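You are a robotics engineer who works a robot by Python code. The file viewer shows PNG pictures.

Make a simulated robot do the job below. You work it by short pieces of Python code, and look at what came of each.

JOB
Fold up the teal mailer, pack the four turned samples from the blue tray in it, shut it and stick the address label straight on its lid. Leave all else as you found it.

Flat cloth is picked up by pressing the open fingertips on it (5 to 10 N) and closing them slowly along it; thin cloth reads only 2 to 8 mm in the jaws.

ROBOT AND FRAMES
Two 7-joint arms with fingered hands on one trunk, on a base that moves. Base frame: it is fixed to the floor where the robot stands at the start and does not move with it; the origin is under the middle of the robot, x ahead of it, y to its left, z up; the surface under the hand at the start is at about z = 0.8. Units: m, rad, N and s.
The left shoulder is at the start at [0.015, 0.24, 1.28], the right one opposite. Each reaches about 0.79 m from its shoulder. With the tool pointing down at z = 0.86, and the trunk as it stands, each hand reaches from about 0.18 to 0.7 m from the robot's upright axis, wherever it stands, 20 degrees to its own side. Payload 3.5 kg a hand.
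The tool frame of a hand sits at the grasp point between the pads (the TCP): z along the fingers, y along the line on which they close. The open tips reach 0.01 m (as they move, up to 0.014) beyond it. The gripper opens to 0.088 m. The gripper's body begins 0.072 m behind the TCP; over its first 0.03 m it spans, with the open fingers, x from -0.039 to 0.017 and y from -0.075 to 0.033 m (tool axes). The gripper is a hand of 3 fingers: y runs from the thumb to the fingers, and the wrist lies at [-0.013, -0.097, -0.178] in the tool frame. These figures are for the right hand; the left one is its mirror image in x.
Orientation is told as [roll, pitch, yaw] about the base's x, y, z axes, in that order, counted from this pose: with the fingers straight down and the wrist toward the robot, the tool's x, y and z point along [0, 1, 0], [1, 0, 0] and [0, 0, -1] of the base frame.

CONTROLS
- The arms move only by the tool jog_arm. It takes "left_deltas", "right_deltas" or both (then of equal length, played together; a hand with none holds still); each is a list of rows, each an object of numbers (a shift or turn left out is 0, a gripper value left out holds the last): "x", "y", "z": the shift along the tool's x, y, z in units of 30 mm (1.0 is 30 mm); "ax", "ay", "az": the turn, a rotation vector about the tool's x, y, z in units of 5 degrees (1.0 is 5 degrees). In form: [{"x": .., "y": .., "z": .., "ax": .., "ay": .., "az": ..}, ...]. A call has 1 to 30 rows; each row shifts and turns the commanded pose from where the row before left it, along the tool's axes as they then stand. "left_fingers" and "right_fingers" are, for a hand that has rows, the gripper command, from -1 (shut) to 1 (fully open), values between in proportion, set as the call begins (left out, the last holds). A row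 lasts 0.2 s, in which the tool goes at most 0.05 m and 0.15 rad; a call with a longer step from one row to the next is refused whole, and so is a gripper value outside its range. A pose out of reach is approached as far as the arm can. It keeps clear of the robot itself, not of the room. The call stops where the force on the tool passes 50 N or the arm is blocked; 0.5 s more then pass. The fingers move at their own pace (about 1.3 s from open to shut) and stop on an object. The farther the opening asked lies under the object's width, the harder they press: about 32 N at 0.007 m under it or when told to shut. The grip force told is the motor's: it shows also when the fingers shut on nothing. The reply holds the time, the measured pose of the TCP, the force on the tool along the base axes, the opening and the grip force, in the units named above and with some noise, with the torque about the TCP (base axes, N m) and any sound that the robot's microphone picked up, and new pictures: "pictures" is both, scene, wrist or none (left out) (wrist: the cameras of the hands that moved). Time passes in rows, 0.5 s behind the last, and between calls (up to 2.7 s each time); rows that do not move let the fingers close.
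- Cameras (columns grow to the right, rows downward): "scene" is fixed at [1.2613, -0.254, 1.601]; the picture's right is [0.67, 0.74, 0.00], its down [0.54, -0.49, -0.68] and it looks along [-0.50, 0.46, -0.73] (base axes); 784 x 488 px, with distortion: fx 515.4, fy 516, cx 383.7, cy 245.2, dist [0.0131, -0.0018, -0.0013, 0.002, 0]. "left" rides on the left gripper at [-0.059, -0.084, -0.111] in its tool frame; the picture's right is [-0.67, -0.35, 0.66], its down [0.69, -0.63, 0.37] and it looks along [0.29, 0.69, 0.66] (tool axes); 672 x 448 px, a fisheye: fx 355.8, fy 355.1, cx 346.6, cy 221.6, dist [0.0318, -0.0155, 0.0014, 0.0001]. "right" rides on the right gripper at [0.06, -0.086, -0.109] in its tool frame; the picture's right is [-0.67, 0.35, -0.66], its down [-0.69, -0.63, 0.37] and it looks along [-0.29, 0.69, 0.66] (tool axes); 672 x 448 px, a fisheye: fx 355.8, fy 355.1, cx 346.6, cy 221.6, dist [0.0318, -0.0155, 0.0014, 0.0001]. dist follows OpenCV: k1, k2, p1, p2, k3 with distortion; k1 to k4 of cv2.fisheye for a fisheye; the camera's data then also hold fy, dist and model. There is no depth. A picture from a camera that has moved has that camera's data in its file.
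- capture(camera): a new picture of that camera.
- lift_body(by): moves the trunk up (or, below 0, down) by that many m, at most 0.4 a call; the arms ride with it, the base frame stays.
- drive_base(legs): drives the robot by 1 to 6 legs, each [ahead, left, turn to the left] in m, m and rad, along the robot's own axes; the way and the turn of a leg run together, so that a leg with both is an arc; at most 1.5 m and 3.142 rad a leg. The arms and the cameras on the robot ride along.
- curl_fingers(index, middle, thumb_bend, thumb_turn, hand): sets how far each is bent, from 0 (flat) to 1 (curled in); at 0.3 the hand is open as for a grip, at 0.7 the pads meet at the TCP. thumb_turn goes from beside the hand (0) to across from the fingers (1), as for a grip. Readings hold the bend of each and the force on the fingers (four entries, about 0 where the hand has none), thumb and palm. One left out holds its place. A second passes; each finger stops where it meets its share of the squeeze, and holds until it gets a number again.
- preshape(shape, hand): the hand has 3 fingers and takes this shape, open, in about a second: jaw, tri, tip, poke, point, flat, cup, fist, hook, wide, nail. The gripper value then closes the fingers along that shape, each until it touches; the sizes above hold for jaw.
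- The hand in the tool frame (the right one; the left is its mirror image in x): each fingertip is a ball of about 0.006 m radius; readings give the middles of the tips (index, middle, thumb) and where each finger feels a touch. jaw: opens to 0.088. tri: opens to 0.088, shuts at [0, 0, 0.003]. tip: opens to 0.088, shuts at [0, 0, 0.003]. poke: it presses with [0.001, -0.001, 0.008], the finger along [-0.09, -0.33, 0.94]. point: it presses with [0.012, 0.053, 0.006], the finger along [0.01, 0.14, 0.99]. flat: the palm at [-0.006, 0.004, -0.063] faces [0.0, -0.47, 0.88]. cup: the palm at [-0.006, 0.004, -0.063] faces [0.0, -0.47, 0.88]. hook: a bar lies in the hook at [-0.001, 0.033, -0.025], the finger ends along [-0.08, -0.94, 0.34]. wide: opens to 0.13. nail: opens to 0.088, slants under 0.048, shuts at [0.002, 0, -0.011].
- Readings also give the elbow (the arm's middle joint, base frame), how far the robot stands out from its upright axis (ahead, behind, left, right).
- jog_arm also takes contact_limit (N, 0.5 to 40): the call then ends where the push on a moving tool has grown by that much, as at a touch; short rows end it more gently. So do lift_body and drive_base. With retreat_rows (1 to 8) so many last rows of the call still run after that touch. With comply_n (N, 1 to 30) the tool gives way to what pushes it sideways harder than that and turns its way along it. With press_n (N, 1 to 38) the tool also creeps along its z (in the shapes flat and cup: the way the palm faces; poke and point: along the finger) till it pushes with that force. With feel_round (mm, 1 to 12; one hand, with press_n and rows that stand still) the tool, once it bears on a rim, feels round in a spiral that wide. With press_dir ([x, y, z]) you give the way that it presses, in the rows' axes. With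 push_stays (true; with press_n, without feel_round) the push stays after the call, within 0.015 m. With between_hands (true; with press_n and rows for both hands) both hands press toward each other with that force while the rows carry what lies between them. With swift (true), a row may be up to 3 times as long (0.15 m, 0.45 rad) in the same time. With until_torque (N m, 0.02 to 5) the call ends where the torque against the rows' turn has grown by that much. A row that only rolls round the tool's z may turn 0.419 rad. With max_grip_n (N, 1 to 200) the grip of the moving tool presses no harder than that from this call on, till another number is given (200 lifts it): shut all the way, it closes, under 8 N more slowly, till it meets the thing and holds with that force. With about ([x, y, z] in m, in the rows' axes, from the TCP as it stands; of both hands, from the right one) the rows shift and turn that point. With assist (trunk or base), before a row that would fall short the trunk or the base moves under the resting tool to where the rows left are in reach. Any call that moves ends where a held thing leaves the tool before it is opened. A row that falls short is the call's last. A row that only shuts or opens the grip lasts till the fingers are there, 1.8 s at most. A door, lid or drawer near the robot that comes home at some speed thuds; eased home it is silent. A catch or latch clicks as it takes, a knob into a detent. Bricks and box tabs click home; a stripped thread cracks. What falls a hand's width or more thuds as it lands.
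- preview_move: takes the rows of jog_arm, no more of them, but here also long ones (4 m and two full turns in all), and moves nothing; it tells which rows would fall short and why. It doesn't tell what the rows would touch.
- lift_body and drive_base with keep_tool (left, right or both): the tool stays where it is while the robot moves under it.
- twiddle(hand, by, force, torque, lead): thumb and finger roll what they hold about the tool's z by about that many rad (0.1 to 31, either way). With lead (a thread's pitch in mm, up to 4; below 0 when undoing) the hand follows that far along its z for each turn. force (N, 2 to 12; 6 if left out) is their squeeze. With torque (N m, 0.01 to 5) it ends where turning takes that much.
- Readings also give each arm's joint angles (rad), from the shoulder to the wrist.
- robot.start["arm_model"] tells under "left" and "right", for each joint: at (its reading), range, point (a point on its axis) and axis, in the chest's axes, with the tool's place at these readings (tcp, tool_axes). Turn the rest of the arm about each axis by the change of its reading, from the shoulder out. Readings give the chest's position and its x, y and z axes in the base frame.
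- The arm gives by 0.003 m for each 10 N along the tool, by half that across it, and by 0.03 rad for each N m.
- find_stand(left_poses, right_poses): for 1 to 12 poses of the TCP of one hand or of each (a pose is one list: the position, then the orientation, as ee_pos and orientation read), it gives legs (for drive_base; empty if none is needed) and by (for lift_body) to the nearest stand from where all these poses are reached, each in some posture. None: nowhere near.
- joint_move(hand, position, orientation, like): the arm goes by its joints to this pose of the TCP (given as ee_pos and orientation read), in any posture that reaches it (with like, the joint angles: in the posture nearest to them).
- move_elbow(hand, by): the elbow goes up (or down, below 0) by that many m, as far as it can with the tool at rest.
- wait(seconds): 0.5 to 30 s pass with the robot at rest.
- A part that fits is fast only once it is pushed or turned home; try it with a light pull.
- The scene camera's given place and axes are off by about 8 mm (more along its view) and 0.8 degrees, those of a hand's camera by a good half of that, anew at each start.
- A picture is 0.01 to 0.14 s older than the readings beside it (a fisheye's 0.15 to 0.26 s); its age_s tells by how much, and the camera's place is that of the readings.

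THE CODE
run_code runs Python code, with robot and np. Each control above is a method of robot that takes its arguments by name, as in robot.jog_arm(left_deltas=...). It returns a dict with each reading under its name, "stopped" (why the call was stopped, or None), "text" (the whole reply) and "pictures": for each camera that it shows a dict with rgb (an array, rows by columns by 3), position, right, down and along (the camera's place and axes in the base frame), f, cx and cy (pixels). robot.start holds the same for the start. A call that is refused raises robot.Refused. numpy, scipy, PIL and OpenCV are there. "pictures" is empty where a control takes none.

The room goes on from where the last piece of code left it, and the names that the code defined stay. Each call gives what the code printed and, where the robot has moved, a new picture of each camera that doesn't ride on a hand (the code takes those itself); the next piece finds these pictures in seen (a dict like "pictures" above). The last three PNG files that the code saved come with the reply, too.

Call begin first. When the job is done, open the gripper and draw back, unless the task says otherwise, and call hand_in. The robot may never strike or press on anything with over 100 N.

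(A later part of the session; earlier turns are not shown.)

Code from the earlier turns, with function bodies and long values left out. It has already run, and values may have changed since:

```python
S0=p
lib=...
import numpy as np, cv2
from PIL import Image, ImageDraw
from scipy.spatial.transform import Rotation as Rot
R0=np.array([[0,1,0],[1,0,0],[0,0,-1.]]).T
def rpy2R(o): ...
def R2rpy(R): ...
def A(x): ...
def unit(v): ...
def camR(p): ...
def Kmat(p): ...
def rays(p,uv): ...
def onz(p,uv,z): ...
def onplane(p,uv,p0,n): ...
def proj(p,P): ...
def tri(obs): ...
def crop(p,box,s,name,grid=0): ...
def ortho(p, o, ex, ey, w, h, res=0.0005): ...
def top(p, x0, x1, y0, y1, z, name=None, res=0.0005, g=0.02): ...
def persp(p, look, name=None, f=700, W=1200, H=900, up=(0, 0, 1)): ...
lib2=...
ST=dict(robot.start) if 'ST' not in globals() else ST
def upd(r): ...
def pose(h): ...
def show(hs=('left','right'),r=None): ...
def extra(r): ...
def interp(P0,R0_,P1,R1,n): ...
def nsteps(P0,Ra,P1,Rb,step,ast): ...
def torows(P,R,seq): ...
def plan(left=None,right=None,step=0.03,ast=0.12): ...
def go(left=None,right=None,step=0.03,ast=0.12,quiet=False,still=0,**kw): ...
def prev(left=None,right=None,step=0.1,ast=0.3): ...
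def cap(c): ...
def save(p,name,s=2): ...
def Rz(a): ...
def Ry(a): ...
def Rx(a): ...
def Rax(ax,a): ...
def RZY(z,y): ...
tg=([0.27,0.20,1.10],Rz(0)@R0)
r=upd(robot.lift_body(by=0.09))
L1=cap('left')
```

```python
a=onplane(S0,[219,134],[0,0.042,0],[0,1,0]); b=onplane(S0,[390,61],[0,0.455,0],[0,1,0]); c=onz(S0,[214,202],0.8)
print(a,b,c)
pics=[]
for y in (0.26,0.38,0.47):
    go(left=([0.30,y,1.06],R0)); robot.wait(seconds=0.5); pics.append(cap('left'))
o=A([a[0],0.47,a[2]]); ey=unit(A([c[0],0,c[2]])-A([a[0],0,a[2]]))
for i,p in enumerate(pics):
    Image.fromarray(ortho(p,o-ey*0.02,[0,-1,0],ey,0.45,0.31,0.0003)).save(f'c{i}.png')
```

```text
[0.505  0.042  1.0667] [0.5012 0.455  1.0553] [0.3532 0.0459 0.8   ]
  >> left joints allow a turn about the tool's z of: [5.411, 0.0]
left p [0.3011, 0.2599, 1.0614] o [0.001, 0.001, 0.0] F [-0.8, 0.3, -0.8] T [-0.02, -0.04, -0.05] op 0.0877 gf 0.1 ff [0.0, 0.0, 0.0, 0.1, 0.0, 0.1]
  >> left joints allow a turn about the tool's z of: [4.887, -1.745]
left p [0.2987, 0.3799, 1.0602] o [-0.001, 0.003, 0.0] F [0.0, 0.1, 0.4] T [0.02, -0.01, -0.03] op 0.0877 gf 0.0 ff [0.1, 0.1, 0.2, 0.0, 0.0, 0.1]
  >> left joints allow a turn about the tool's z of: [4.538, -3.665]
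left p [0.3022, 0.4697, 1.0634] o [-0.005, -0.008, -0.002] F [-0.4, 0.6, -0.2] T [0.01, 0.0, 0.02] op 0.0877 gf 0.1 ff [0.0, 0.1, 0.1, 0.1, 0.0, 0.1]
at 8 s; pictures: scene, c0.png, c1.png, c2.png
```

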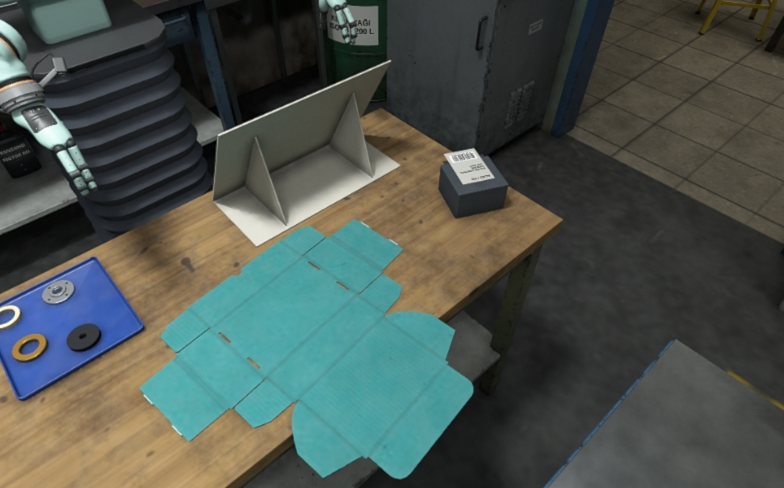

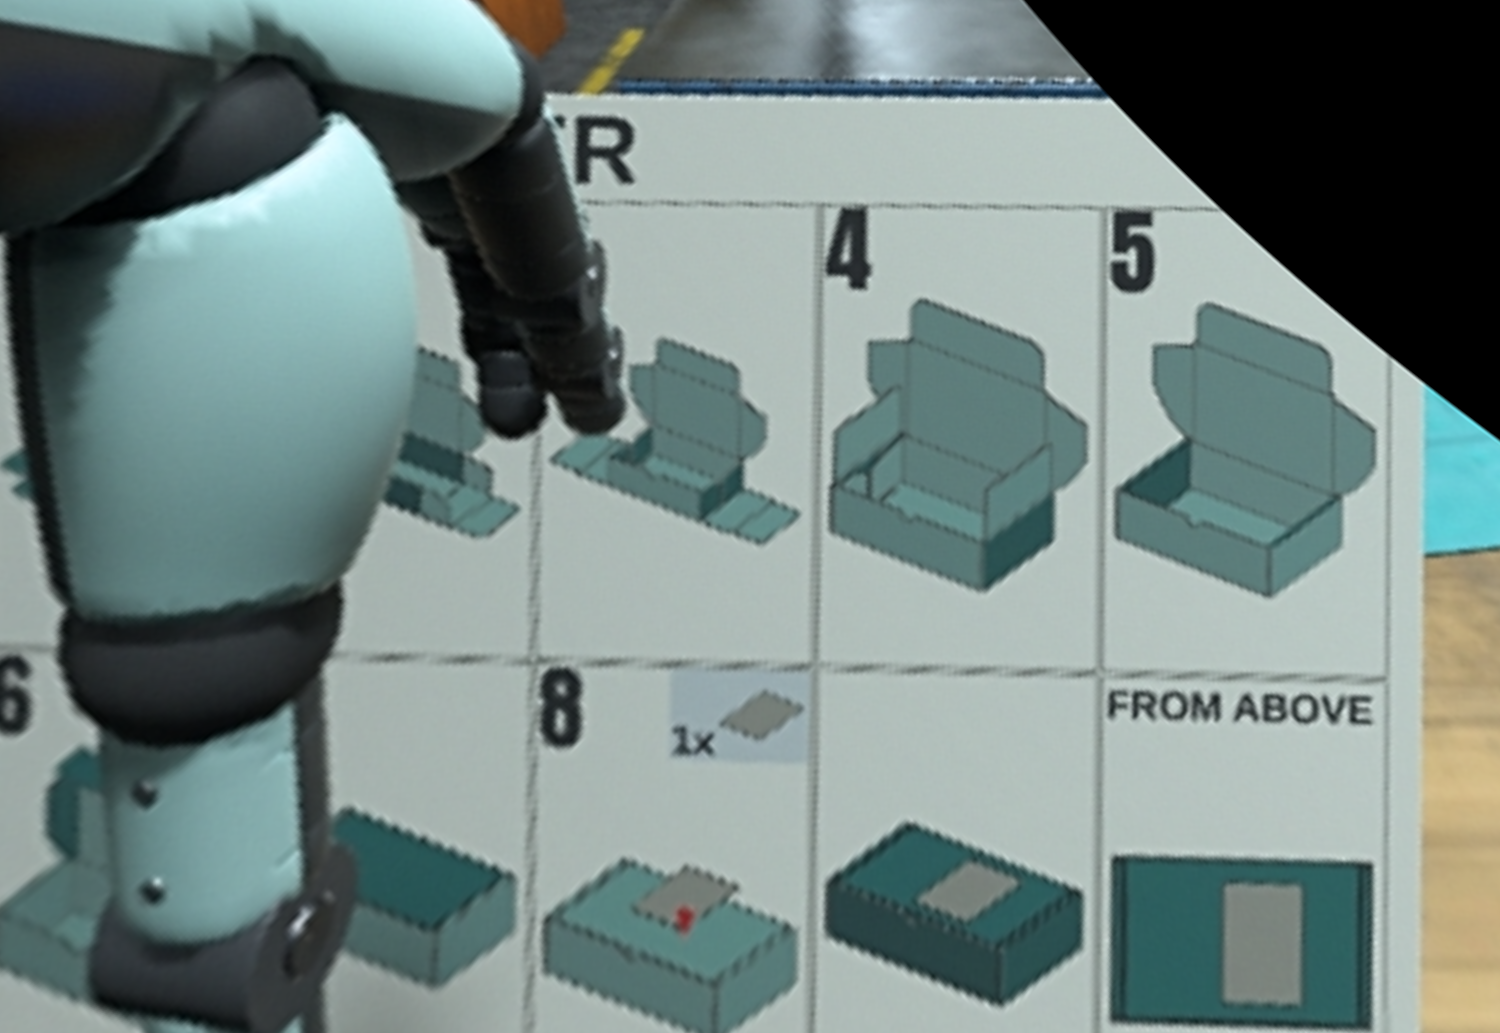

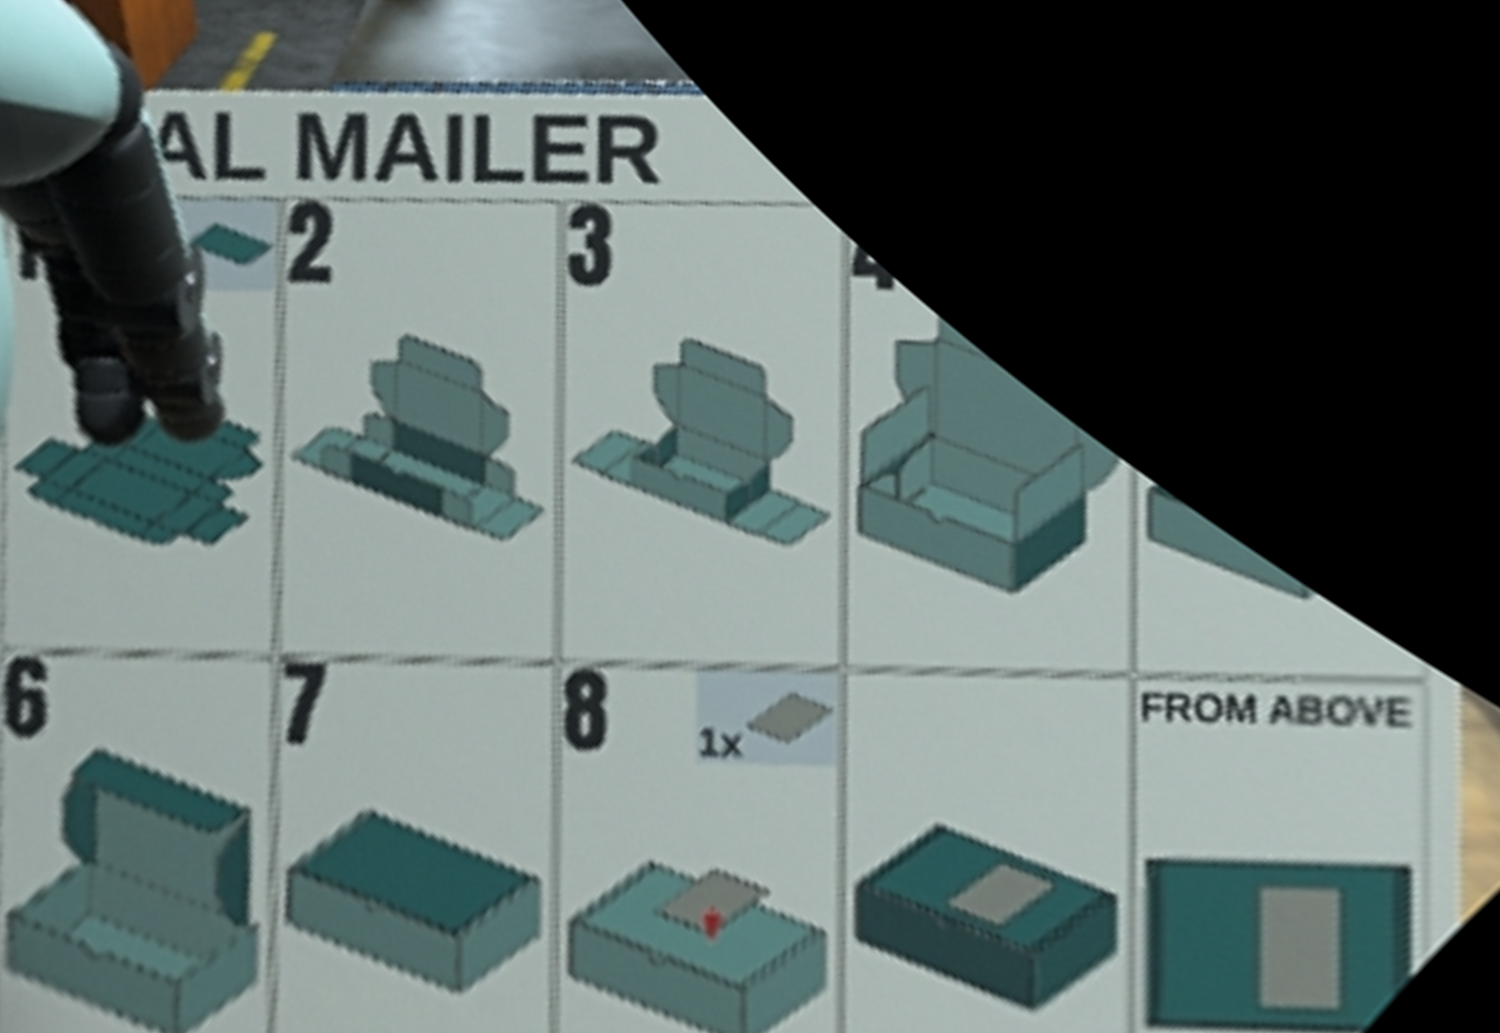

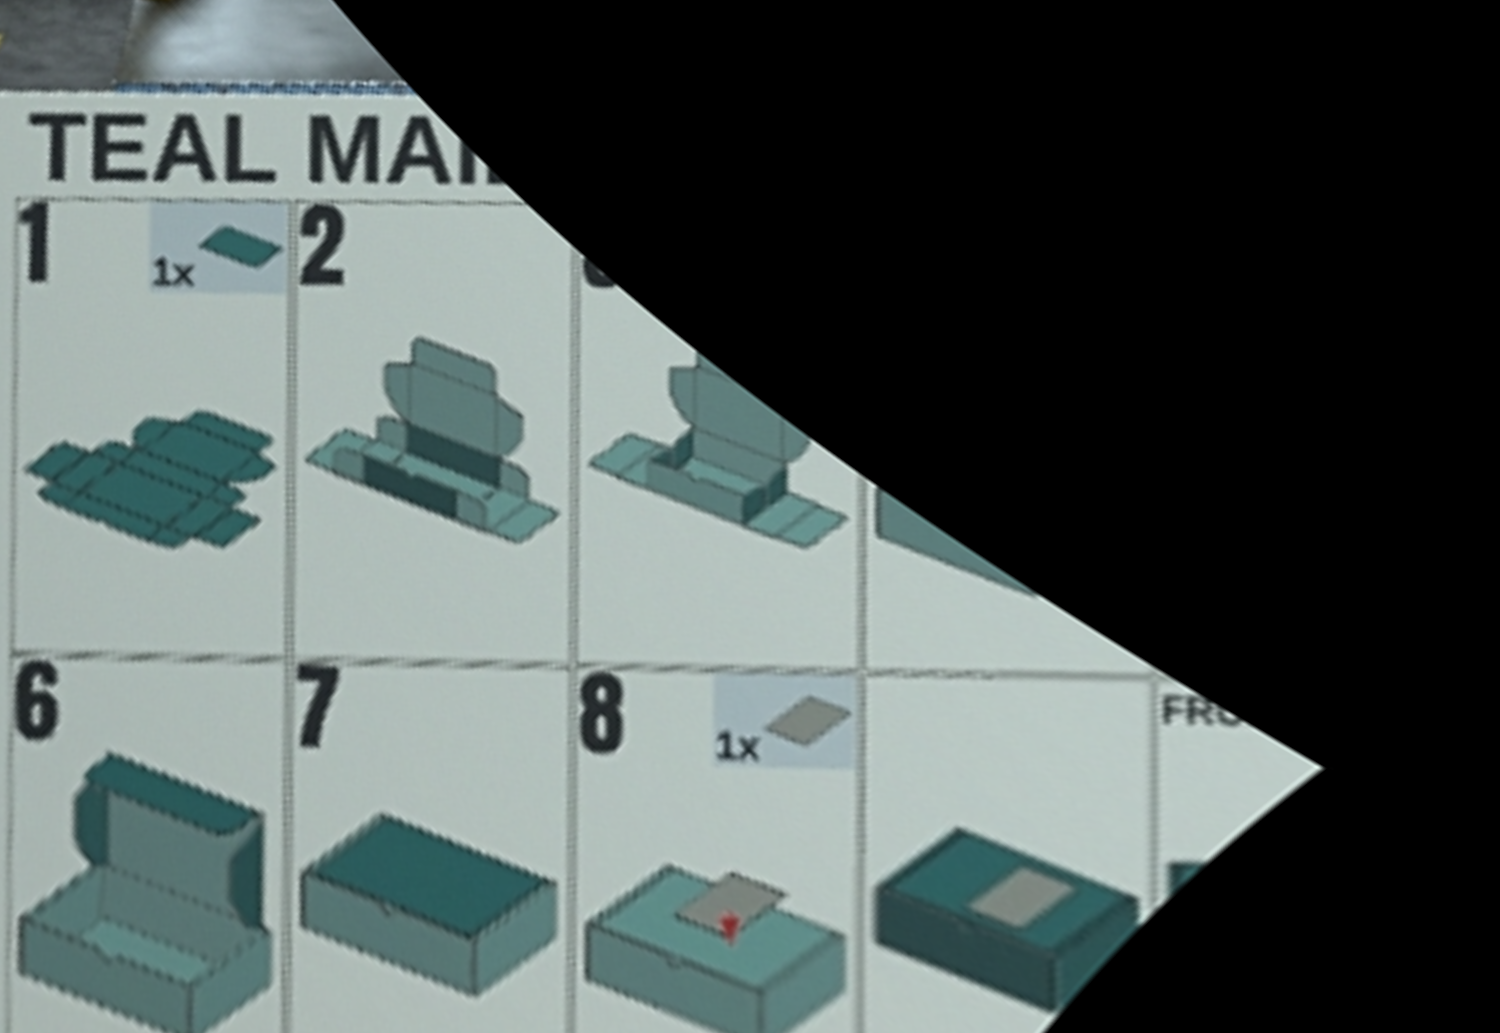

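```python
CARD=pics
print(onz(S0,[672,341],0.8), onz(S0,[672,341],0.9),onz(S0,[672,341],0.7))
go(left=([0.33,0.36,1.10],R0), right=([0.45,-0.35,1.15],Rz(-35)@R0))
robot.wait(seconds=0.5)
pr=cap('right'); save(pr,'r.png')
top(pr,0.0,1.4,-1.5,0.3,0.8,'top.png',res=0.0013,g=0.1)
```

```text
[1.2356 0.4682 0.8   ] [1.2388 0.3781 0.9   ] [1.2324 0.5584 0.7   ]
  >> left joints allow a turn about the tool's z of: [5.061, -1.571] | right joints allow a turn about the tool's z of: [2.269, -2.793]
left p [0.3296, 0.358, 1.0977] o [0.004, 0.0, 0.003] F [-0.7, -0.2, 0.0] T [0.01, -0.02, 0.02] op 0.0877 gf 0.0 ff [0.1, 0.0, 0.0, 0.0, 0.0, 0.0]
right p [0.4494, -0.3518, 1.1512] o [0.006, 0.002, -0.611] F [0.5, -1.0, -0.6] T [0.0, -0.03, -0.01] op 0.0877 gf 0.0 ff [0.0, 0.1, 0.0, 0.0, 0.1, 0.0]
at 11 s; pictures: scene, r.png, top.png
```

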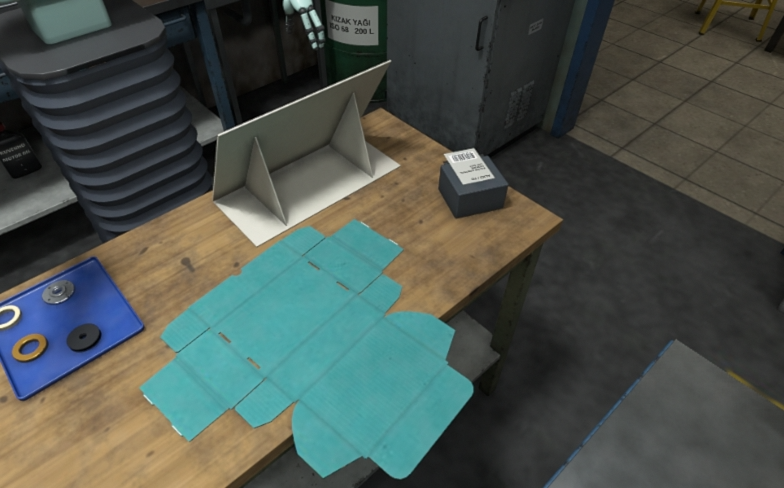

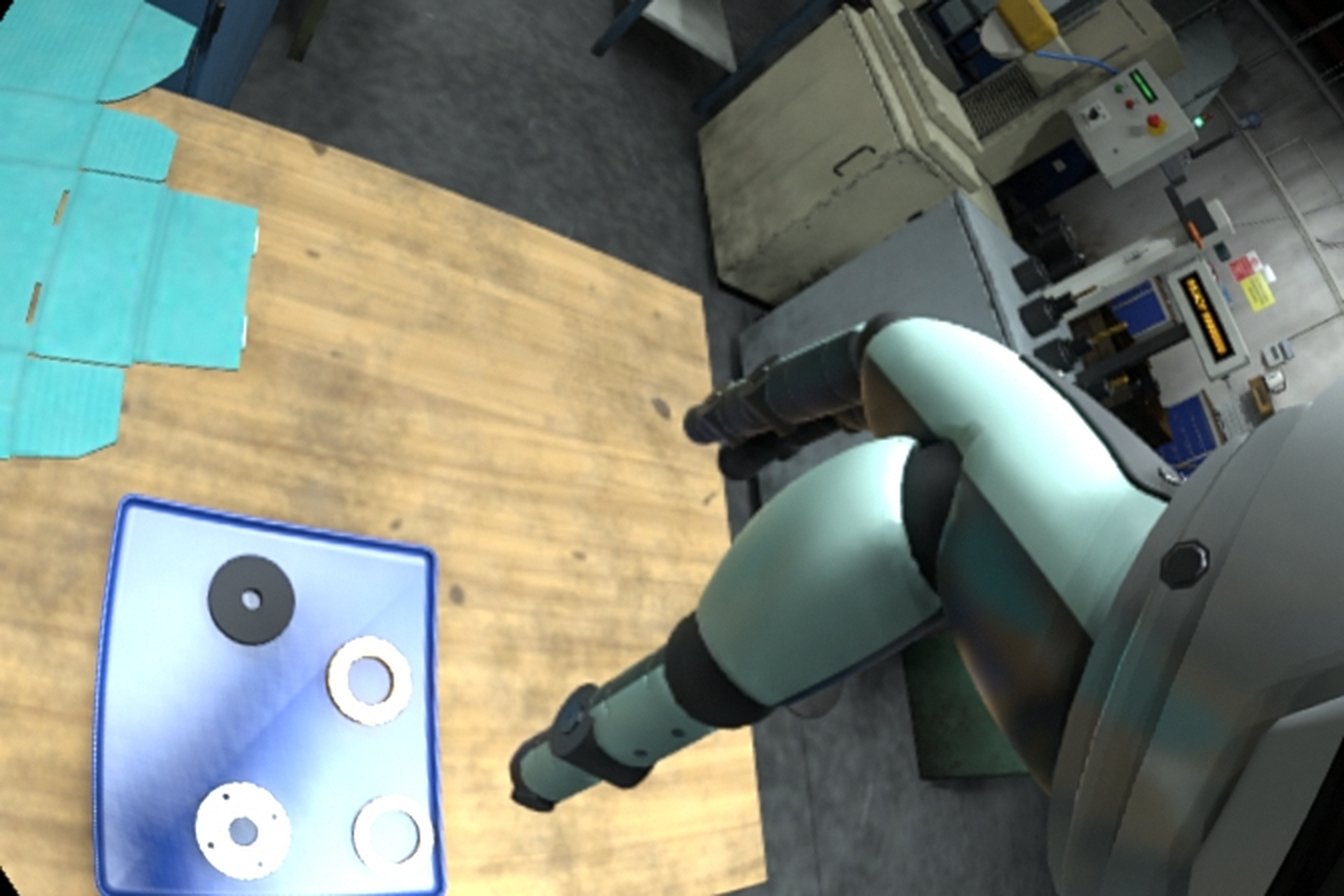

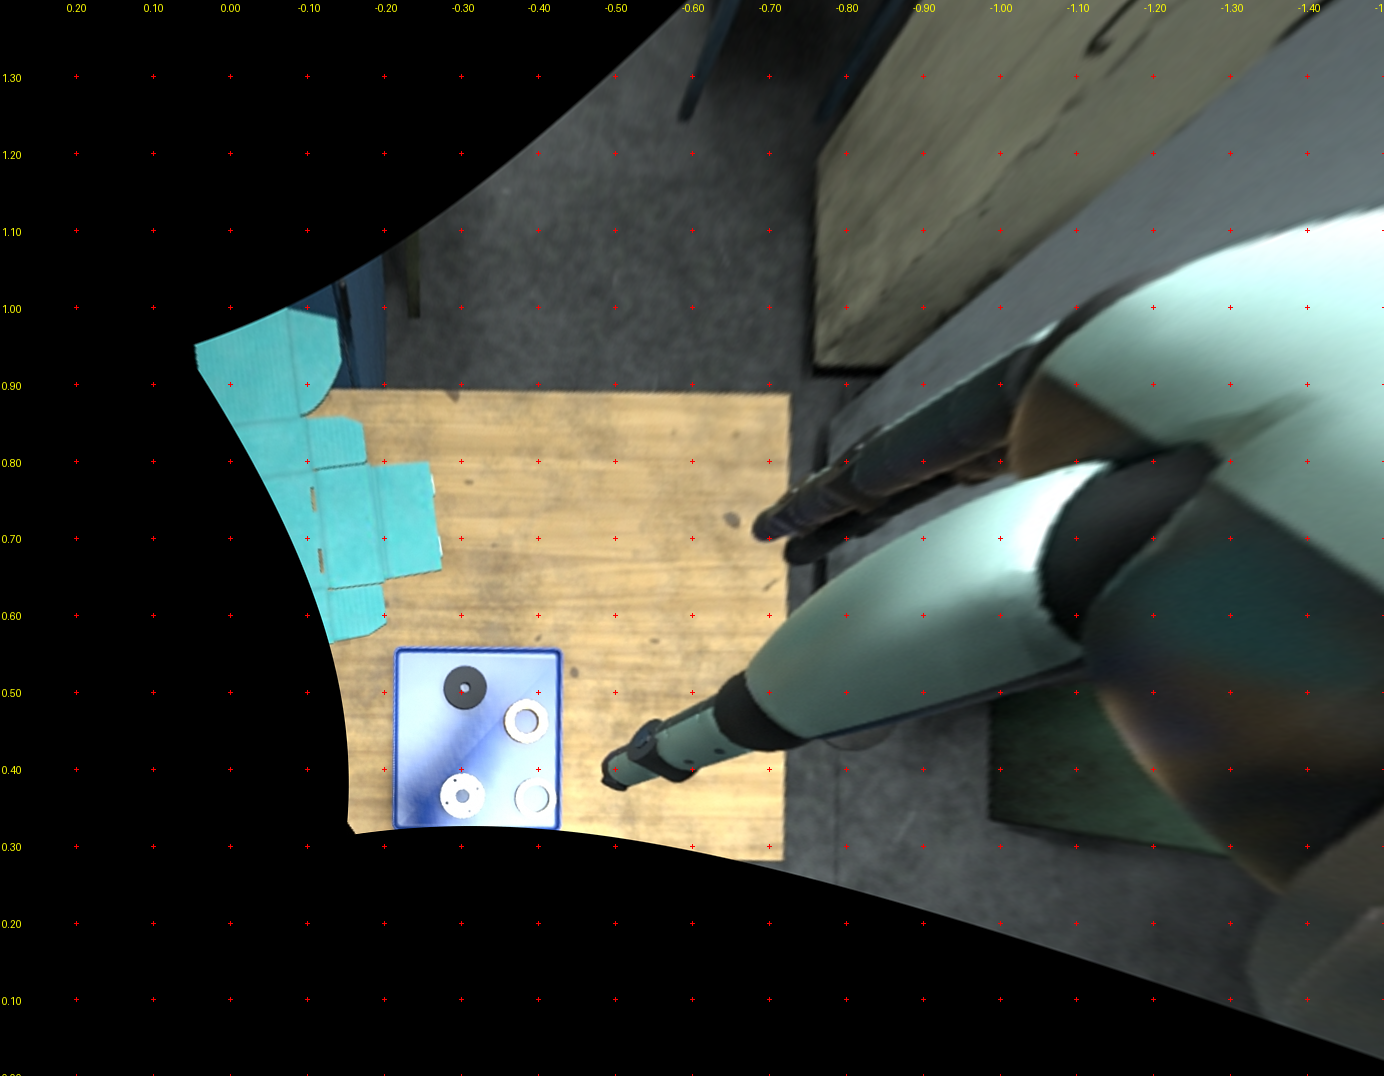

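```python
Rr=Rz(0)@Ry(35)@R0
prev(right=([0.30,-0.25,1.02],Rr))
Rr2=Rz(60)@Ry(10)@R0
prev(right=([0.33,-0.2,1.0],Rr2))
print(ST['stands out'])
```

```text
every row is in reach
right fingertips at the last pose, as now bent (base frame): [[0.339, -0.246, 0.989], [0.339, -0.26, 0.987], [0.258, -0.251, 1.046]]
every row is in reach
right fingertips at the last pose, as now bent (base frame): [[0.35, -0.157, 0.988], [0.362, -0.163, 0.987], [0.305, -0.244, 1.006]]
[0.502, 0.23, 0.541, 0.403]
at 11 s; pictures: scene
```

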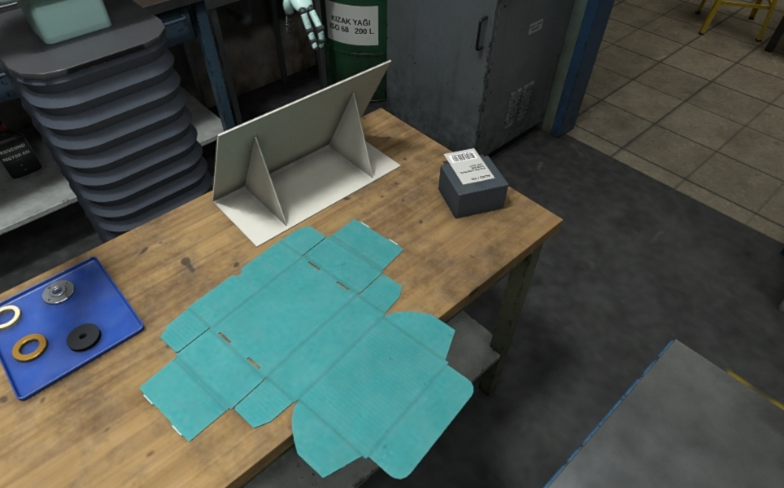

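```python
go(right=([0.30,-0.25,1.02],Rr)); robot.wait(seconds=0.5)
p1=cap('right'); save(p1,'r.png')
go(right=([0.22,-0.36,1.02],Rz(40)@Ry(35)@R0)); robot.wait(seconds=0.5)
p2=cap('right'); save(p2,'r2.png')
```

```text
>> right joints allow a turn about the tool's z of: [1.047, -1.92]
right p [0.2985, -0.2536, 1.0185] o [-0.004, 0.612, -0.006] F [-0.6, -1.2, -0.4] T [-0.02, 0.01, -0.01] op 0.0877 gf 0.1 ff [0.0, 0.0, 0.0, 0.1, 0.0, 0.0]
  >> right joints allow a turn about the tool's z of: [1.047, -4.712]
right p [0.2215, -0.3574, 1.0201] o [0.002, 0.605, 0.695] F [-0.8, -0.8, 0.6] T [-0.01, 0.04, -0.05] op 0.0877 gf 0.0 ff [0.1, 0.1, 0.0, 0.0, 0.0, 0.1]
at 17 s; pictures: scene, r.png, r2.png
```

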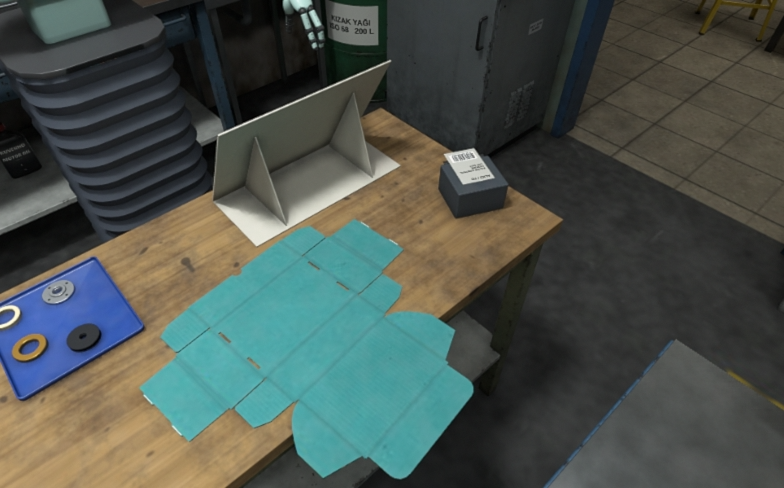

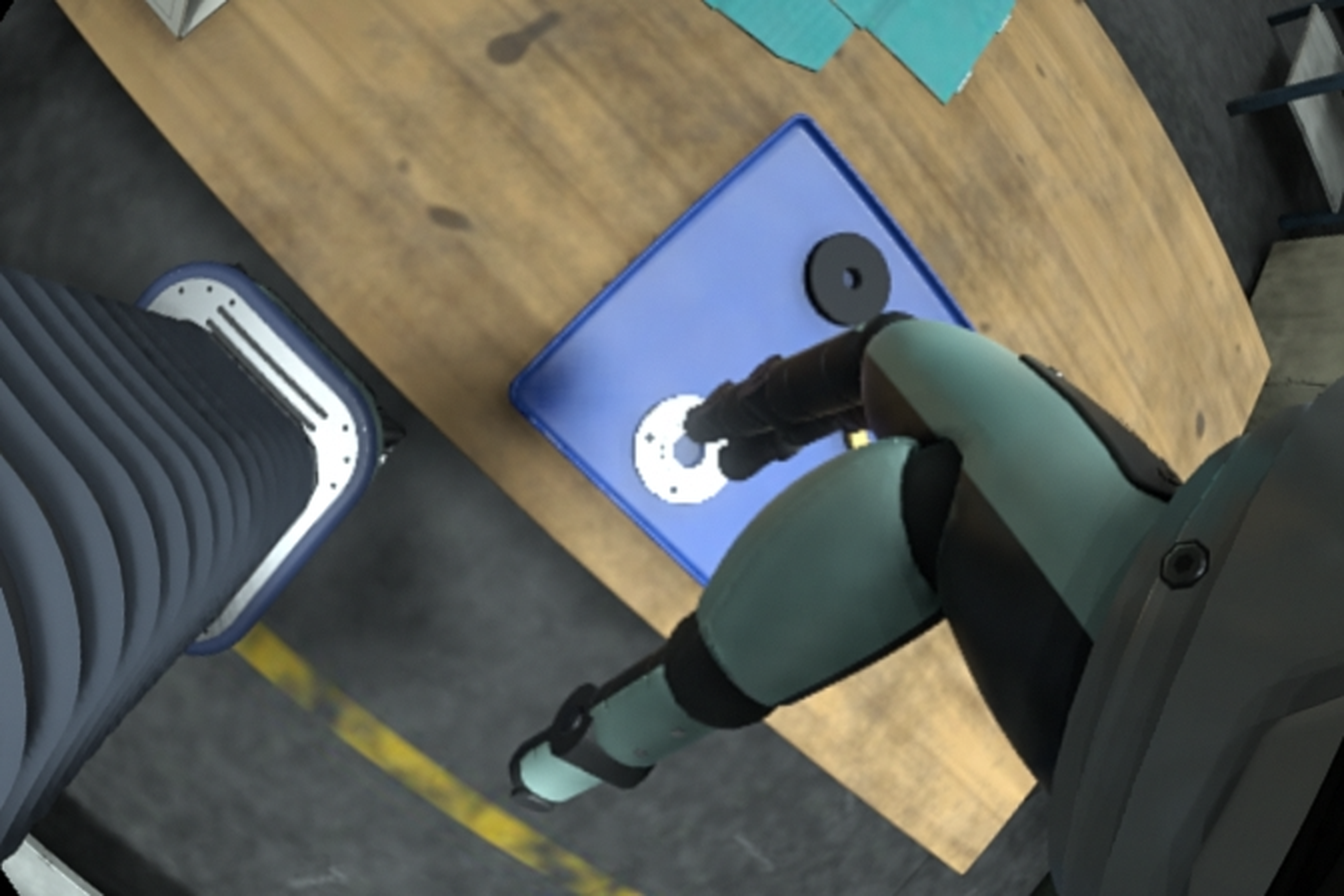

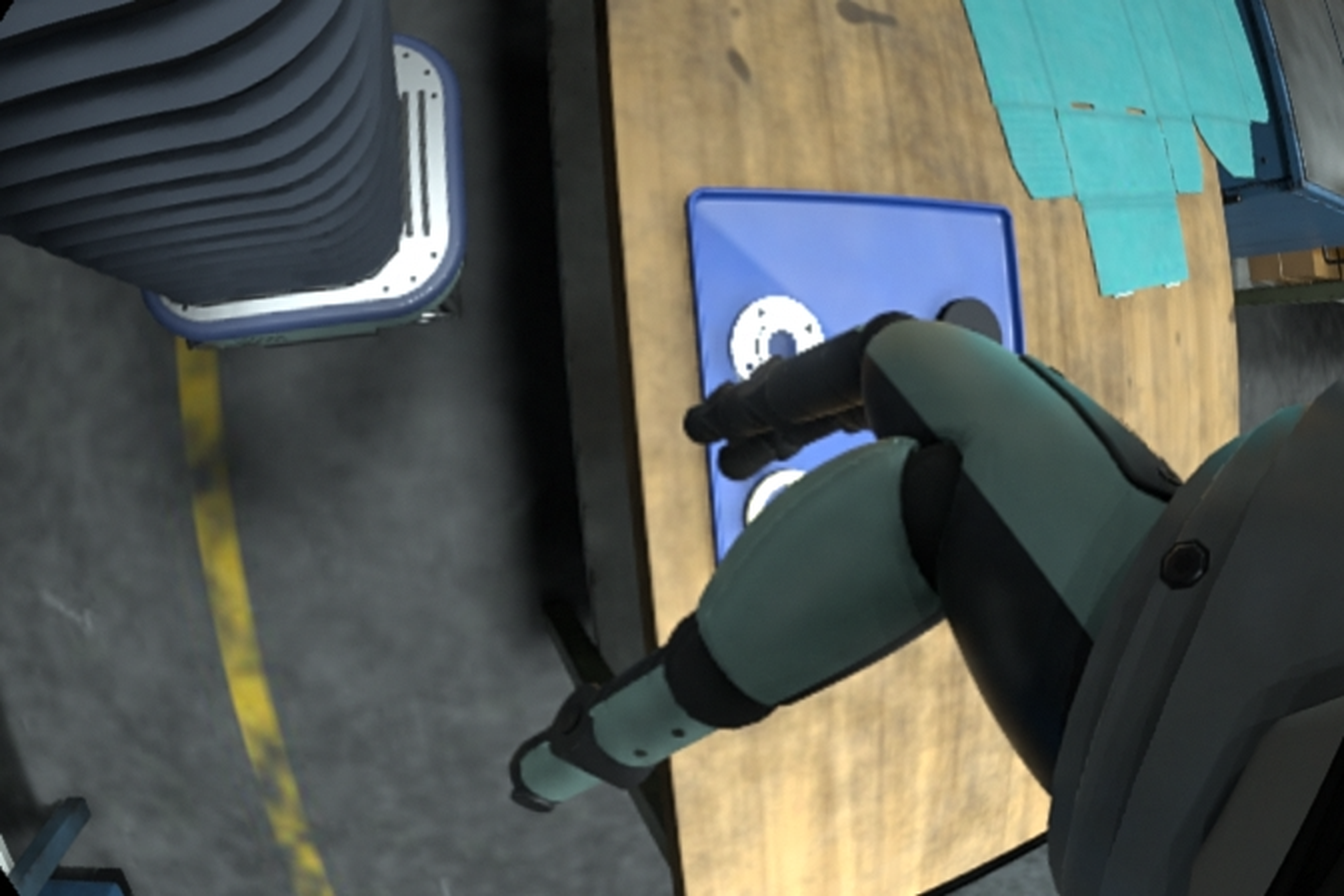

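```python
print('screw',tri([(p1,[346/2,428/2]),(p2,[435/2,254/2])]))
print('screw2',tri([(p1,[232/2,302/2]),(p2,[435/2,95/2])]))
for z in (0.2,0.25,0.3,0.35,0.4):
    print(z,'base front',onz(p2,[468/2,200/2],z),'shelf',onz(p2,[[570/2,420/2],[552/2,100/2]],z)[:,0], 'shelf corner scene',onz(S0,[499,357],z))
print('edge',onz(p2,[[636/2,400/2],[607/2,50/2]],0.8))
for z in (0.8,0.85,0.9,1.0): print('bellows',z,onz(p2,[[392/2,20/2],[350/2,20/2],[400/2,200/2]],z))
print('leg foot',onz(p2,[555/2,605/2],0))
```

```text
screw (array([ 0.176 , -0.1248,  0.2179]), [0.0021661508973300054, 0.0021661508973299733])
screw2 (array([0.1848, 0.1034, 0.2109]), [0.0022428529740707733, 0.00224285297407073])
0.2 base front [ 0.2267 -0.0507  0.2   ] shelf [0.3395 0.3512] shelf corner scene [0.8895 0.5634 0.2   ]
0.25 base front [ 0.2241 -0.0646  0.25  ] shelf [0.331  0.3421] shelf corner scene [0.9028 0.5342 0.25  ]
0.3 base front [ 0.2216 -0.0785  0.3   ] shelf [0.3226 0.3331] shelf corner scene [0.916  0.5051 0.3   ]
0.35 base front [ 0.219  -0.0924  0.35  ] shelf [0.3141 0.324 ] shelf corner scene [0.9293 0.4759 0.35  ]
0.4 base front [ 0.2164 -0.1064  0.4   ] shelf [0.3056 0.3149] shelf corner scene [0.9426 0.4467 0.4   ]
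edge [[ 0.2735 -0.3277  0.8   ]
 [ 0.2743 -0.1329  0.8   ]]
bellows 0.8 [[ 0.1579 -0.1117  0.8   ]
 [ 0.1352 -0.1097  0.8   ]
 [ 0.1614 -0.215   0.8   ]]
bellows 0.85 [[ 0.1606 -0.1404  0.85  ]
 [ 0.1411 -0.1387  0.85  ]
 [ 0.1636 -0.2293  0.85  ]]
bellows 0.9 [[ 0.1633 -0.1691  0.9   ]
 [ 0.1469 -0.1677  0.9   ]
 [ 0.1658 -0.2436  0.9   ]]
bellows 1.0 [[ 0.1687 -0.2266  1.    ]
 [ 0.1587 -0.2257  1.    ]
 [ 0.1702 -0.2722  1.    ]]
leg foot [ 0.3102 -0.6782  0.    ]
at 17 s; pictures: none, as the robot has not moved
```

```python
CAL=[('right',pr),('right',p1),('right',p2)]
go(right=([0.40,-0.25,1.10],R0), left=([0.33,0.25,1.12],R0))
r=upd(robot.drive_base(legs=[[0.05,-0.22,0]])); print(r['text'])
```

```text
>> left hand out of reach, approached as far as the arm can: row 8 (row 8: joint 4 at its end (1 is at the shoulder); short by 0.015 m and 0.0 rad) | left joints allow a turn about the tool's z of: [5.411, 0.0] | right joints allow a turn about the tool's z of: [1.222, -5.236]
left p [0.332, 0.2642, 1.1192] o [-0.004, 0.003, 0.001] F [0.8, 0.2, -0.4] T [0.0, -0.02, -0.01] op 0.0877 gf 0.0 ff [0.1, 0.0, 0.0, 0.0, 0.0, 0.1]
right p [0.3997, -0.2478, 1.0993] o [-0.007, 0.005, 0.004] F [-0.5, 0.0, 0.1] T [0.01, 0.0, -0.01] op 0.0877 gf 0.1 ff [0.0, 0.1, 0.1, 0.1, 0.0, 0.0]
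time_s: 21.2
left_ee_pos: [0.3822, 0.0374, 1.1189]
left_orientation: [0.001, 0.005, 0.004]
left_contact_force: [0.4, 0.1, 0.4]
left_wrist_torque: [0.0, 0.02, 0.01]
left_opening: 0.0877
left_gripper_force: 0.1
left_shape: jaw
left_bend: [0.3, 0.3, 0.3, 0.97]
left_finger forces: [0.1, 0.0, 0.1, 0.0, 0.0, 0.0]
left_fingertips: [[-0.0049, 0.0489, 0.0021], [0.0096, 0.0502, 0.0035], [0.0, -0.0501, 0.0014]]
left_joint angles: [0.026, 0.459, -0.003, 2.512, 1.216, -2.299, 1.23]
left_elbow: [0.0987, 0.15, 1.1012]
right_ee_pos: [0.4492, -0.4759, 1.0978]
right_orientation: [-0.003, 0.005, 0.004]
right_contact_force: [-1.2, -0.1, 0.3]
right_wrist_torque: [-0.03, 0.01, -0.03]
right_opening: 0.0877
right_gripper_force: 0.0
right_shape: jaw
right_bend: [0.3, 0.3, 0.3, 0.97]
right_finger forces: [0.1, 0.1, 0.0, 0.1, 0.1, 0.0]
right_fingertips: [[0.0049, 0.0495, 0.0024], [-0.0089, 0.05, 0.0033], [-0.0005, -0.0503, 0.0013]]
right_joint angles: [0.213, 0.653, -0.227, 2.258, 1.089, -1.995, 1.257]
right_elbow: [0.1524, -0.6381, 1.1404]
trunk travel left (down, up): [-0.444, 0.01]
robot x, y, heading: [0.0471, -0.222, -0.001]
stands out: [0.464, 0.248, 0.439, 0.49]
chest position: [0.0221, -0.2259, 1.3696]
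chest axes: [[1.0, -0.0014, -0.0018], [0.0014, 1.0, 0.0019], [0.0018, -0.0019, 1.0]]
at 21 s; pictures: scene
```

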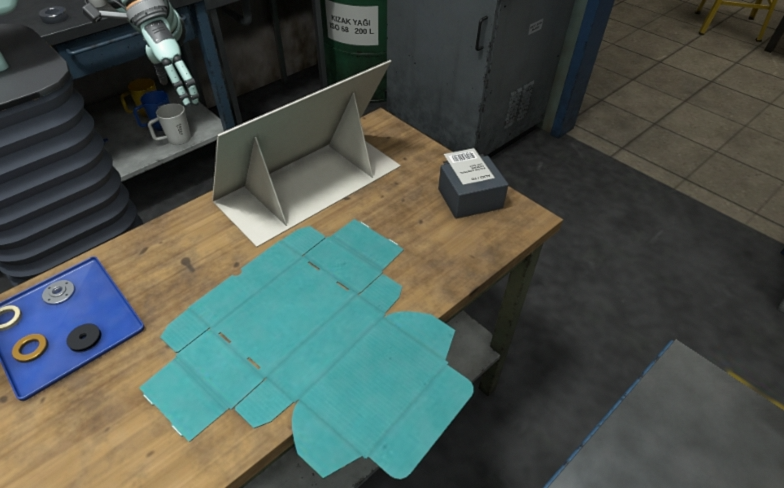

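```python
go(left=[([0.40,-0.06,1.12],R0),([0.47,-0.10,1.12],R0)], right=([0.50,-0.45,1.12],R0))
r=upd(robot.lift_body(by=-0.15)); print(r['text'])
```

```text
>> left joints allow a turn about the tool's z of: [5.585, -0.524] | right joints allow a turn about the tool's z of: [1.222, -2.793]
left p [0.468, -0.0973, 1.1204] o [-0.003, 0.001, -0.005] F [-0.2, -0.9, -0.1] T [-0.02, 0.02, -0.02] op 0.0877 gf 0.1 ff [0.0, 0.0, 0.0, 0.0, 0.1, 0.0]
right p [0.5003, -0.447, 1.1206] o [-0.004, 0.005, 0.004] F [-0.7, 0.2, -0.1] T [0.01, -0.01, 0.01] op 0.0877 gf 0.0 ff [0.1, 0.0, 0.1, 0.0, 0.0, 0.0]
time_s: 26.1
left_ee_pos: [0.4678, -0.0964, 0.9721]
left_orientation: [-0.003, -0.001, -0.005]
left_contact_force: [-0.3, 0.7, -1.1]
left_wrist_torque: [-0.03, -0.02, -0.01]
left_opening: 0.0877
left_gripper_force: 0.2
left_shape: jaw
left_bend: [0.3, 0.3, 0.3, 0.97]
left_finger forces: [0.0, 0.0, 0.1, 0.0, 0.0, 0.1]
left_fingertips: [[-0.0049, 0.0489, 0.0021], [0.0096, 0.0502, 0.0035], [0.0, -0.0501, 0.0014]]
left_joint angles: [0.433, 0.227, -0.374, 2.262, 1.012, -2.48, 1.517]
left_elbow: [0.2231, 0.0617, 0.9502]
right_ee_pos: [0.499, -0.4472, 0.9721]
right_orientation: [-0.005, 0.002, 0.003]
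right_contact_force: [0.2, -0.8, 0.3]
right_wrist_torque: [0.01, -0.01, 0.03]
right_opening: 0.0877
right_gripper_force: 0.1
right_shape: jaw
right_bend: [0.3, 0.3, 0.3, 0.97]
right_finger forces: [0.1, 0.0, 0.1, 0.1, 0.0, 0.1]
right_fingertips: [[0.0049, 0.0495, 0.0024], [-0.0089, 0.05, 0.0033], [-0.0005, -0.0503, 0.0013]]
right_joint angles: [0.504, 0.806, -0.398, 2.203, 1.199, -1.988, 1.475]
right_elbow: [0.233, -0.6599, 1.0352]
trunk travel left (down, up): [-0.294, 0.16]
robot x, y, heading: [0.0471, -0.2218, -0.001]
stands out: [0.514, 0.248, 0.352, 0.511]
chest position: [0.0419, -0.225, 1.2193]
chest axes: [[0.9974, -0.0013, -0.0714], [0.0014, 1.0, 0.0006], [0.0714, -0.0007, 0.9974]]
at 26 s; pictures: scene
```

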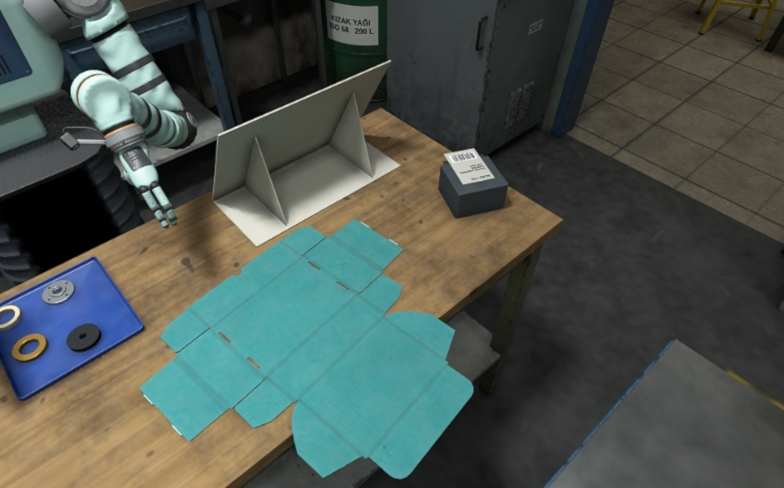

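```python
go(left=([0.47,-0.10,0.83],R0)); print(ST['left_elbow'])
r=go(left=([0.47,-0.10,0.795],R0),step=0.002,contact_limit=2.0)
r=upd(robot.wait(seconds=0.6)); show('left'); print(ST['left_fingertips'])
P,R=pose('left'); print(P+A(ST['left_fingertips'])@R.T)
CAL.append(('left',cap('left')))
Stouch=cap('scene'); crop(Stouch,(150,180,270,300),8,'s.png',grid=10)
go(left=([0.47,-0.10,0.90],R0))
```

```text
>> left joints allow a turn about the tool's z of: [5.236, -0.873]
left p [0.4682, -0.0998, 0.8281] o [0.003, 0.002, 0.005] F [0.6, 0.2, 0.9] T [0.0, -0.01, 0.0] op 0.0877 gf 0.1 ff [0.1, 0.0, 0.0, 0.1, 0.1, 0.0]
[0.182, 0.1234, 0.9551]
  >> left joints allow a turn about the tool's z of: [5.236, -0.873] | stopped in row 12 (left hand): the force on the tool changed by as much as was asked; the commanded pose now lies on the row's line, as far along as the tool got
STOPPED: stopped in row 12 (left hand): the force on the tool changed by as much as was asked; the commanded pose now lies on the row's line, as far along as the tool got
left p [0.4715, -0.0998, 0.81] o [0.001, 0.002, 0.005] F [0.2, -0.3, 0.0] T [-0.02, -0.01, 0.0] op 0.0877 gf 0.1 ff [0.1, 0.0, 0.0, 0.0, 0.0, 0.0]
left p [0.4714, -0.0998, 0.8098] o [-0.004, -0.003, -0.005] F [-0.8, -0.5, 0.0] T [0.0, -0.03, 0.0] op 0.0877 gf 0.0 ff [0.0, 0.0, 0.0, 0.1, 0.0, 0.0]
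[[-0.0049, 0.0489, 0.0021], [0.0096, 0.0502, 0.0035], [0.0, -0.0501, 0.0014]]
[[ 0.5203 -0.105   0.8079]
 [ 0.5217 -0.0905  0.8064]
 [ 0.4213 -0.0996  0.8082]]
  >> left joints allow a turn about the tool's z of: [5.411, -0.698]
left p [0.4686, -0.1013, 0.8995] o [-0.004, -0.001, -0.003] F [0.6, 0.6, 0.6] T [0.03, 0.01, 0.03] op 0.0877 gf 0.1 ff [0.0, 0.1, 0.0, 0.1, 0.0, 0.1]
at 33 s; pictures: scene, s.png
```

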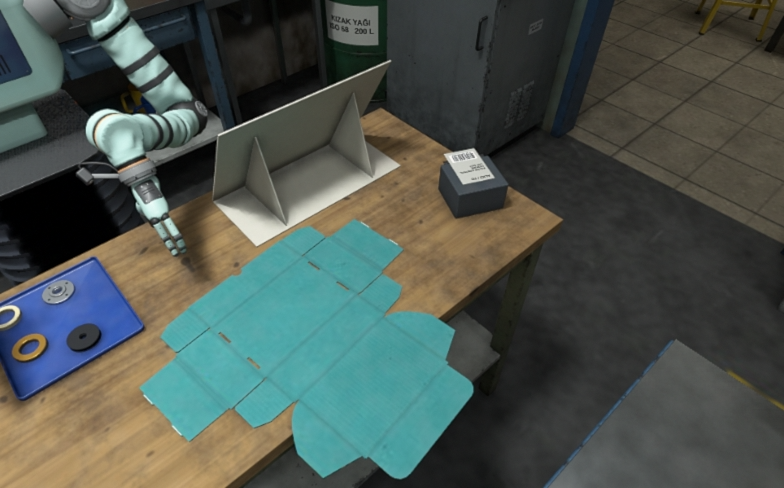

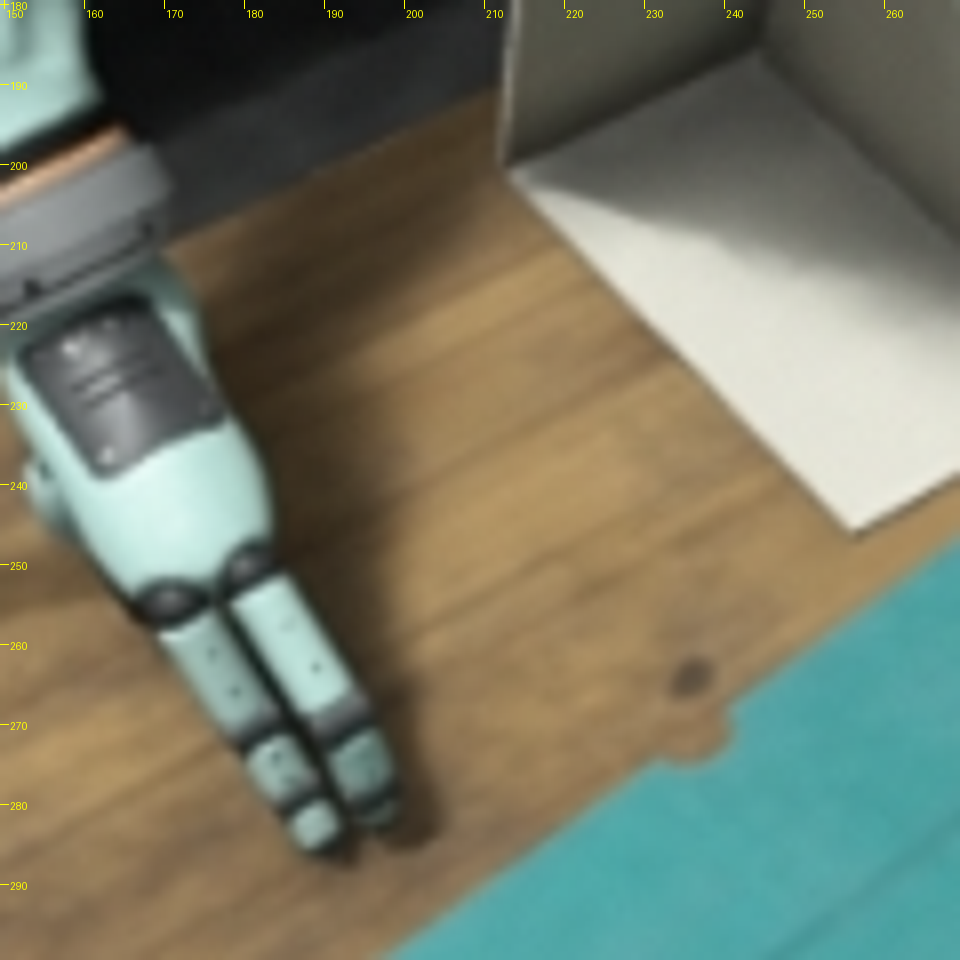

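```python
lib3=r'''
CMD={}
def cpose(h): return CMD[h] if h in CMD else pose(h)
def plan(left=None,right=None,step=0.03,ast=0.12):
    W={h:w for h,w in(('left',left),('right',right)) if w is not None}
    for h in W:
        if isinstance(W[h],tuple): W[h]=[W[h]]
    m=max(len(w) for w in W.values())
    cur={h:cpose(h) for h in W}; seq={h:[] for h in W}
    for i in range(m):
        tg={}
        for h in W:
            p,R=W[h][min(i,len(W[h])-1)]
            tg[h]=(cur[h][0] if p is None else A(p), cur[h][1] if R is None else A(R))
        n=max(nsteps(*cur[h],*tg[h],step,ast) for h in W)
        for h in W:
            seq[h]+=interp(*cur[h],*tg[h],n); cur[h]=tg[h]
    global LASTSEQ; LASTSEQ=seq
    return {h:torows(*cpose(h),seq[h]) for h in W}
def extra(r):
    keys=('time_s','left_','right_','trunk travel','robot x','stands out','chest ')
    t=[l for l in r['text'].split('\n') if not l.startswith(keys) and 'joints allow' not in l]
    if t: print('  >>',' | '.join(t))
    return ' '.join(t)
def show(hs=('left','right'),r=None):
    if isinstance(hs,str): hs=(hs,)
    for h in hs:
        print(h,'p',ST[h+'_ee_pos'],'o',np.degrees(ST[h+'_orientation']).round(1),'F',ST[h+'_contact_force'],'T',ST[h+'_wrist_torque'],'op',ST[h+'_opening'],'gf',ST[h+'_gripper_force'],'ff',ST[h+'_finger forces'],'elb',ST[h+'_elbow'])
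def blend(h,k=0.25):
    P,R=pose(h); C,Q=CMD[h]
    CMD[h]=(C+k*(P-C),Q@Rot.from_rotvec(k*Rot.from_matrix(Q.T@R).as_rotvec()).as_matrix())
def go(left=None,right=None,step=0.03,ast=0.12,quiet=False,still=0,**kw):
    rows=plan(left,right,step,ast); seq=LASTSEQ
    for h in rows: rows[h]=rows[h]+[dict(x=0.0)]*still
    n=len(next(iter(rows.values()))); pics=kw.pop('pictures',None); txt=''
    for i in range(0,n,30):
        a={h+'_deltas':rows[h][i:i+30] for h in rows}
        if pics and i+30>=n: a['pictures']=pics
        r=upd(robot.jog_arm(**a,**kw)); txt+=extra(r)
        if r['stopped'] or 'out of reach' in txt: break
    for h in rows:
        if r['stopped'] or (h+' hand out of reach') in txt or 'press_n' in kw or 'comply_n' in kw or i+30<n: CMD[h]=pose(h)
        else:
            CMD[h]=seq[h][-1]
            if np.linalg.norm(ST[h+'_contact_force'])<1.5 and max(ST[h+'_finger forces'])<0.4: blend(h)
    r['short']='out of reach' in txt
    if not quiet: show(tuple(rows))
    return r
def do(name,reset=(),**kw):
    r=upd(getattr(robot,name)(**kw)); extra(r)
    if name in('lift_body','drive_base'): reset=('left','right')
    if name in('joint_move',): reset=(kw['hand'],)
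    for h in reset: CMD[h]=pose(h)
    return r
def tips(h):
    P,R=pose(h); return P+A(ST[h+'_fingertips'])@R.T
def snap(c,w=0.5):
    if w: do('wait',seconds=w)
    return cap(c)
'''
open('lib3.py','w').write(lib3); exec(lib3)
for P,R in [([0.52,-0.10,1.0],Rz(-10)@R0),([0.60,-0.10,1.0],Rz(30)@Ry(15)@R0),([0.62,-0.12,0.92],Rz(10)@R0),([0.55,-0.12,1.02],Rz(-30)@Ry(15)@R0)]:
    r=go(left=(P,R)); CAL.append(('left',snap('left')))
ims=[c[1]['rgb'] for c in CAL[-4:]]
Image.fromarray(np.vstack([np.hstack(ims[:2]),np.hstack(ims[2:])])).save('m.png')
```

```text
left p [0.5204, -0.0999, 0.9999] o [ 0.3  0.3 -9.7] F [0.5, -0.2, 0.3] T [-0.01, 0.01, 0.03] op 0.0877 gf 0.1 ff [0.0, 0.0, 0.0, 0.0, 0.0, 0.0] elb [0.2743, 0.0789, 0.9898]
left p [0.6008, -0.1001, 0.9983] o [ 0.3 14.8 30.6] F [-1.3, 0.1, 0.2] T [0.0, 0.01, -0.02] op 0.0877 gf 0.0 ff [0.1, 0.1, 0.1, 0.0, 0.0, 0.1] elb [0.3486, 0.0288, 1.0544]
left p [0.6198, -0.1205, 0.9215] o [ 0.3  0.3 10. ] F [0.7, 0.3, -0.5] T [0.01, 0.02, 0.0] op 0.0877 gf 0.0 ff [0.0, 0.1, 0.0, 0.1, 0.1, 0.0] elb [0.3266, 0.0756, 1.0348]
left p [0.5505, -0.1203, 1.0205] o [  0.1  14.7 -30.2] F [-0.3, 0.5, 0.4] T [-0.02, 0.01, 0.02] op 0.0877 gf 0.1 ff [0.1, 0.0, 0.1, 0.0, 0.0, 0.1] elb [0.3485, 0.1136, 1.0862]
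at 41 s; pictures: scene, m.png
```

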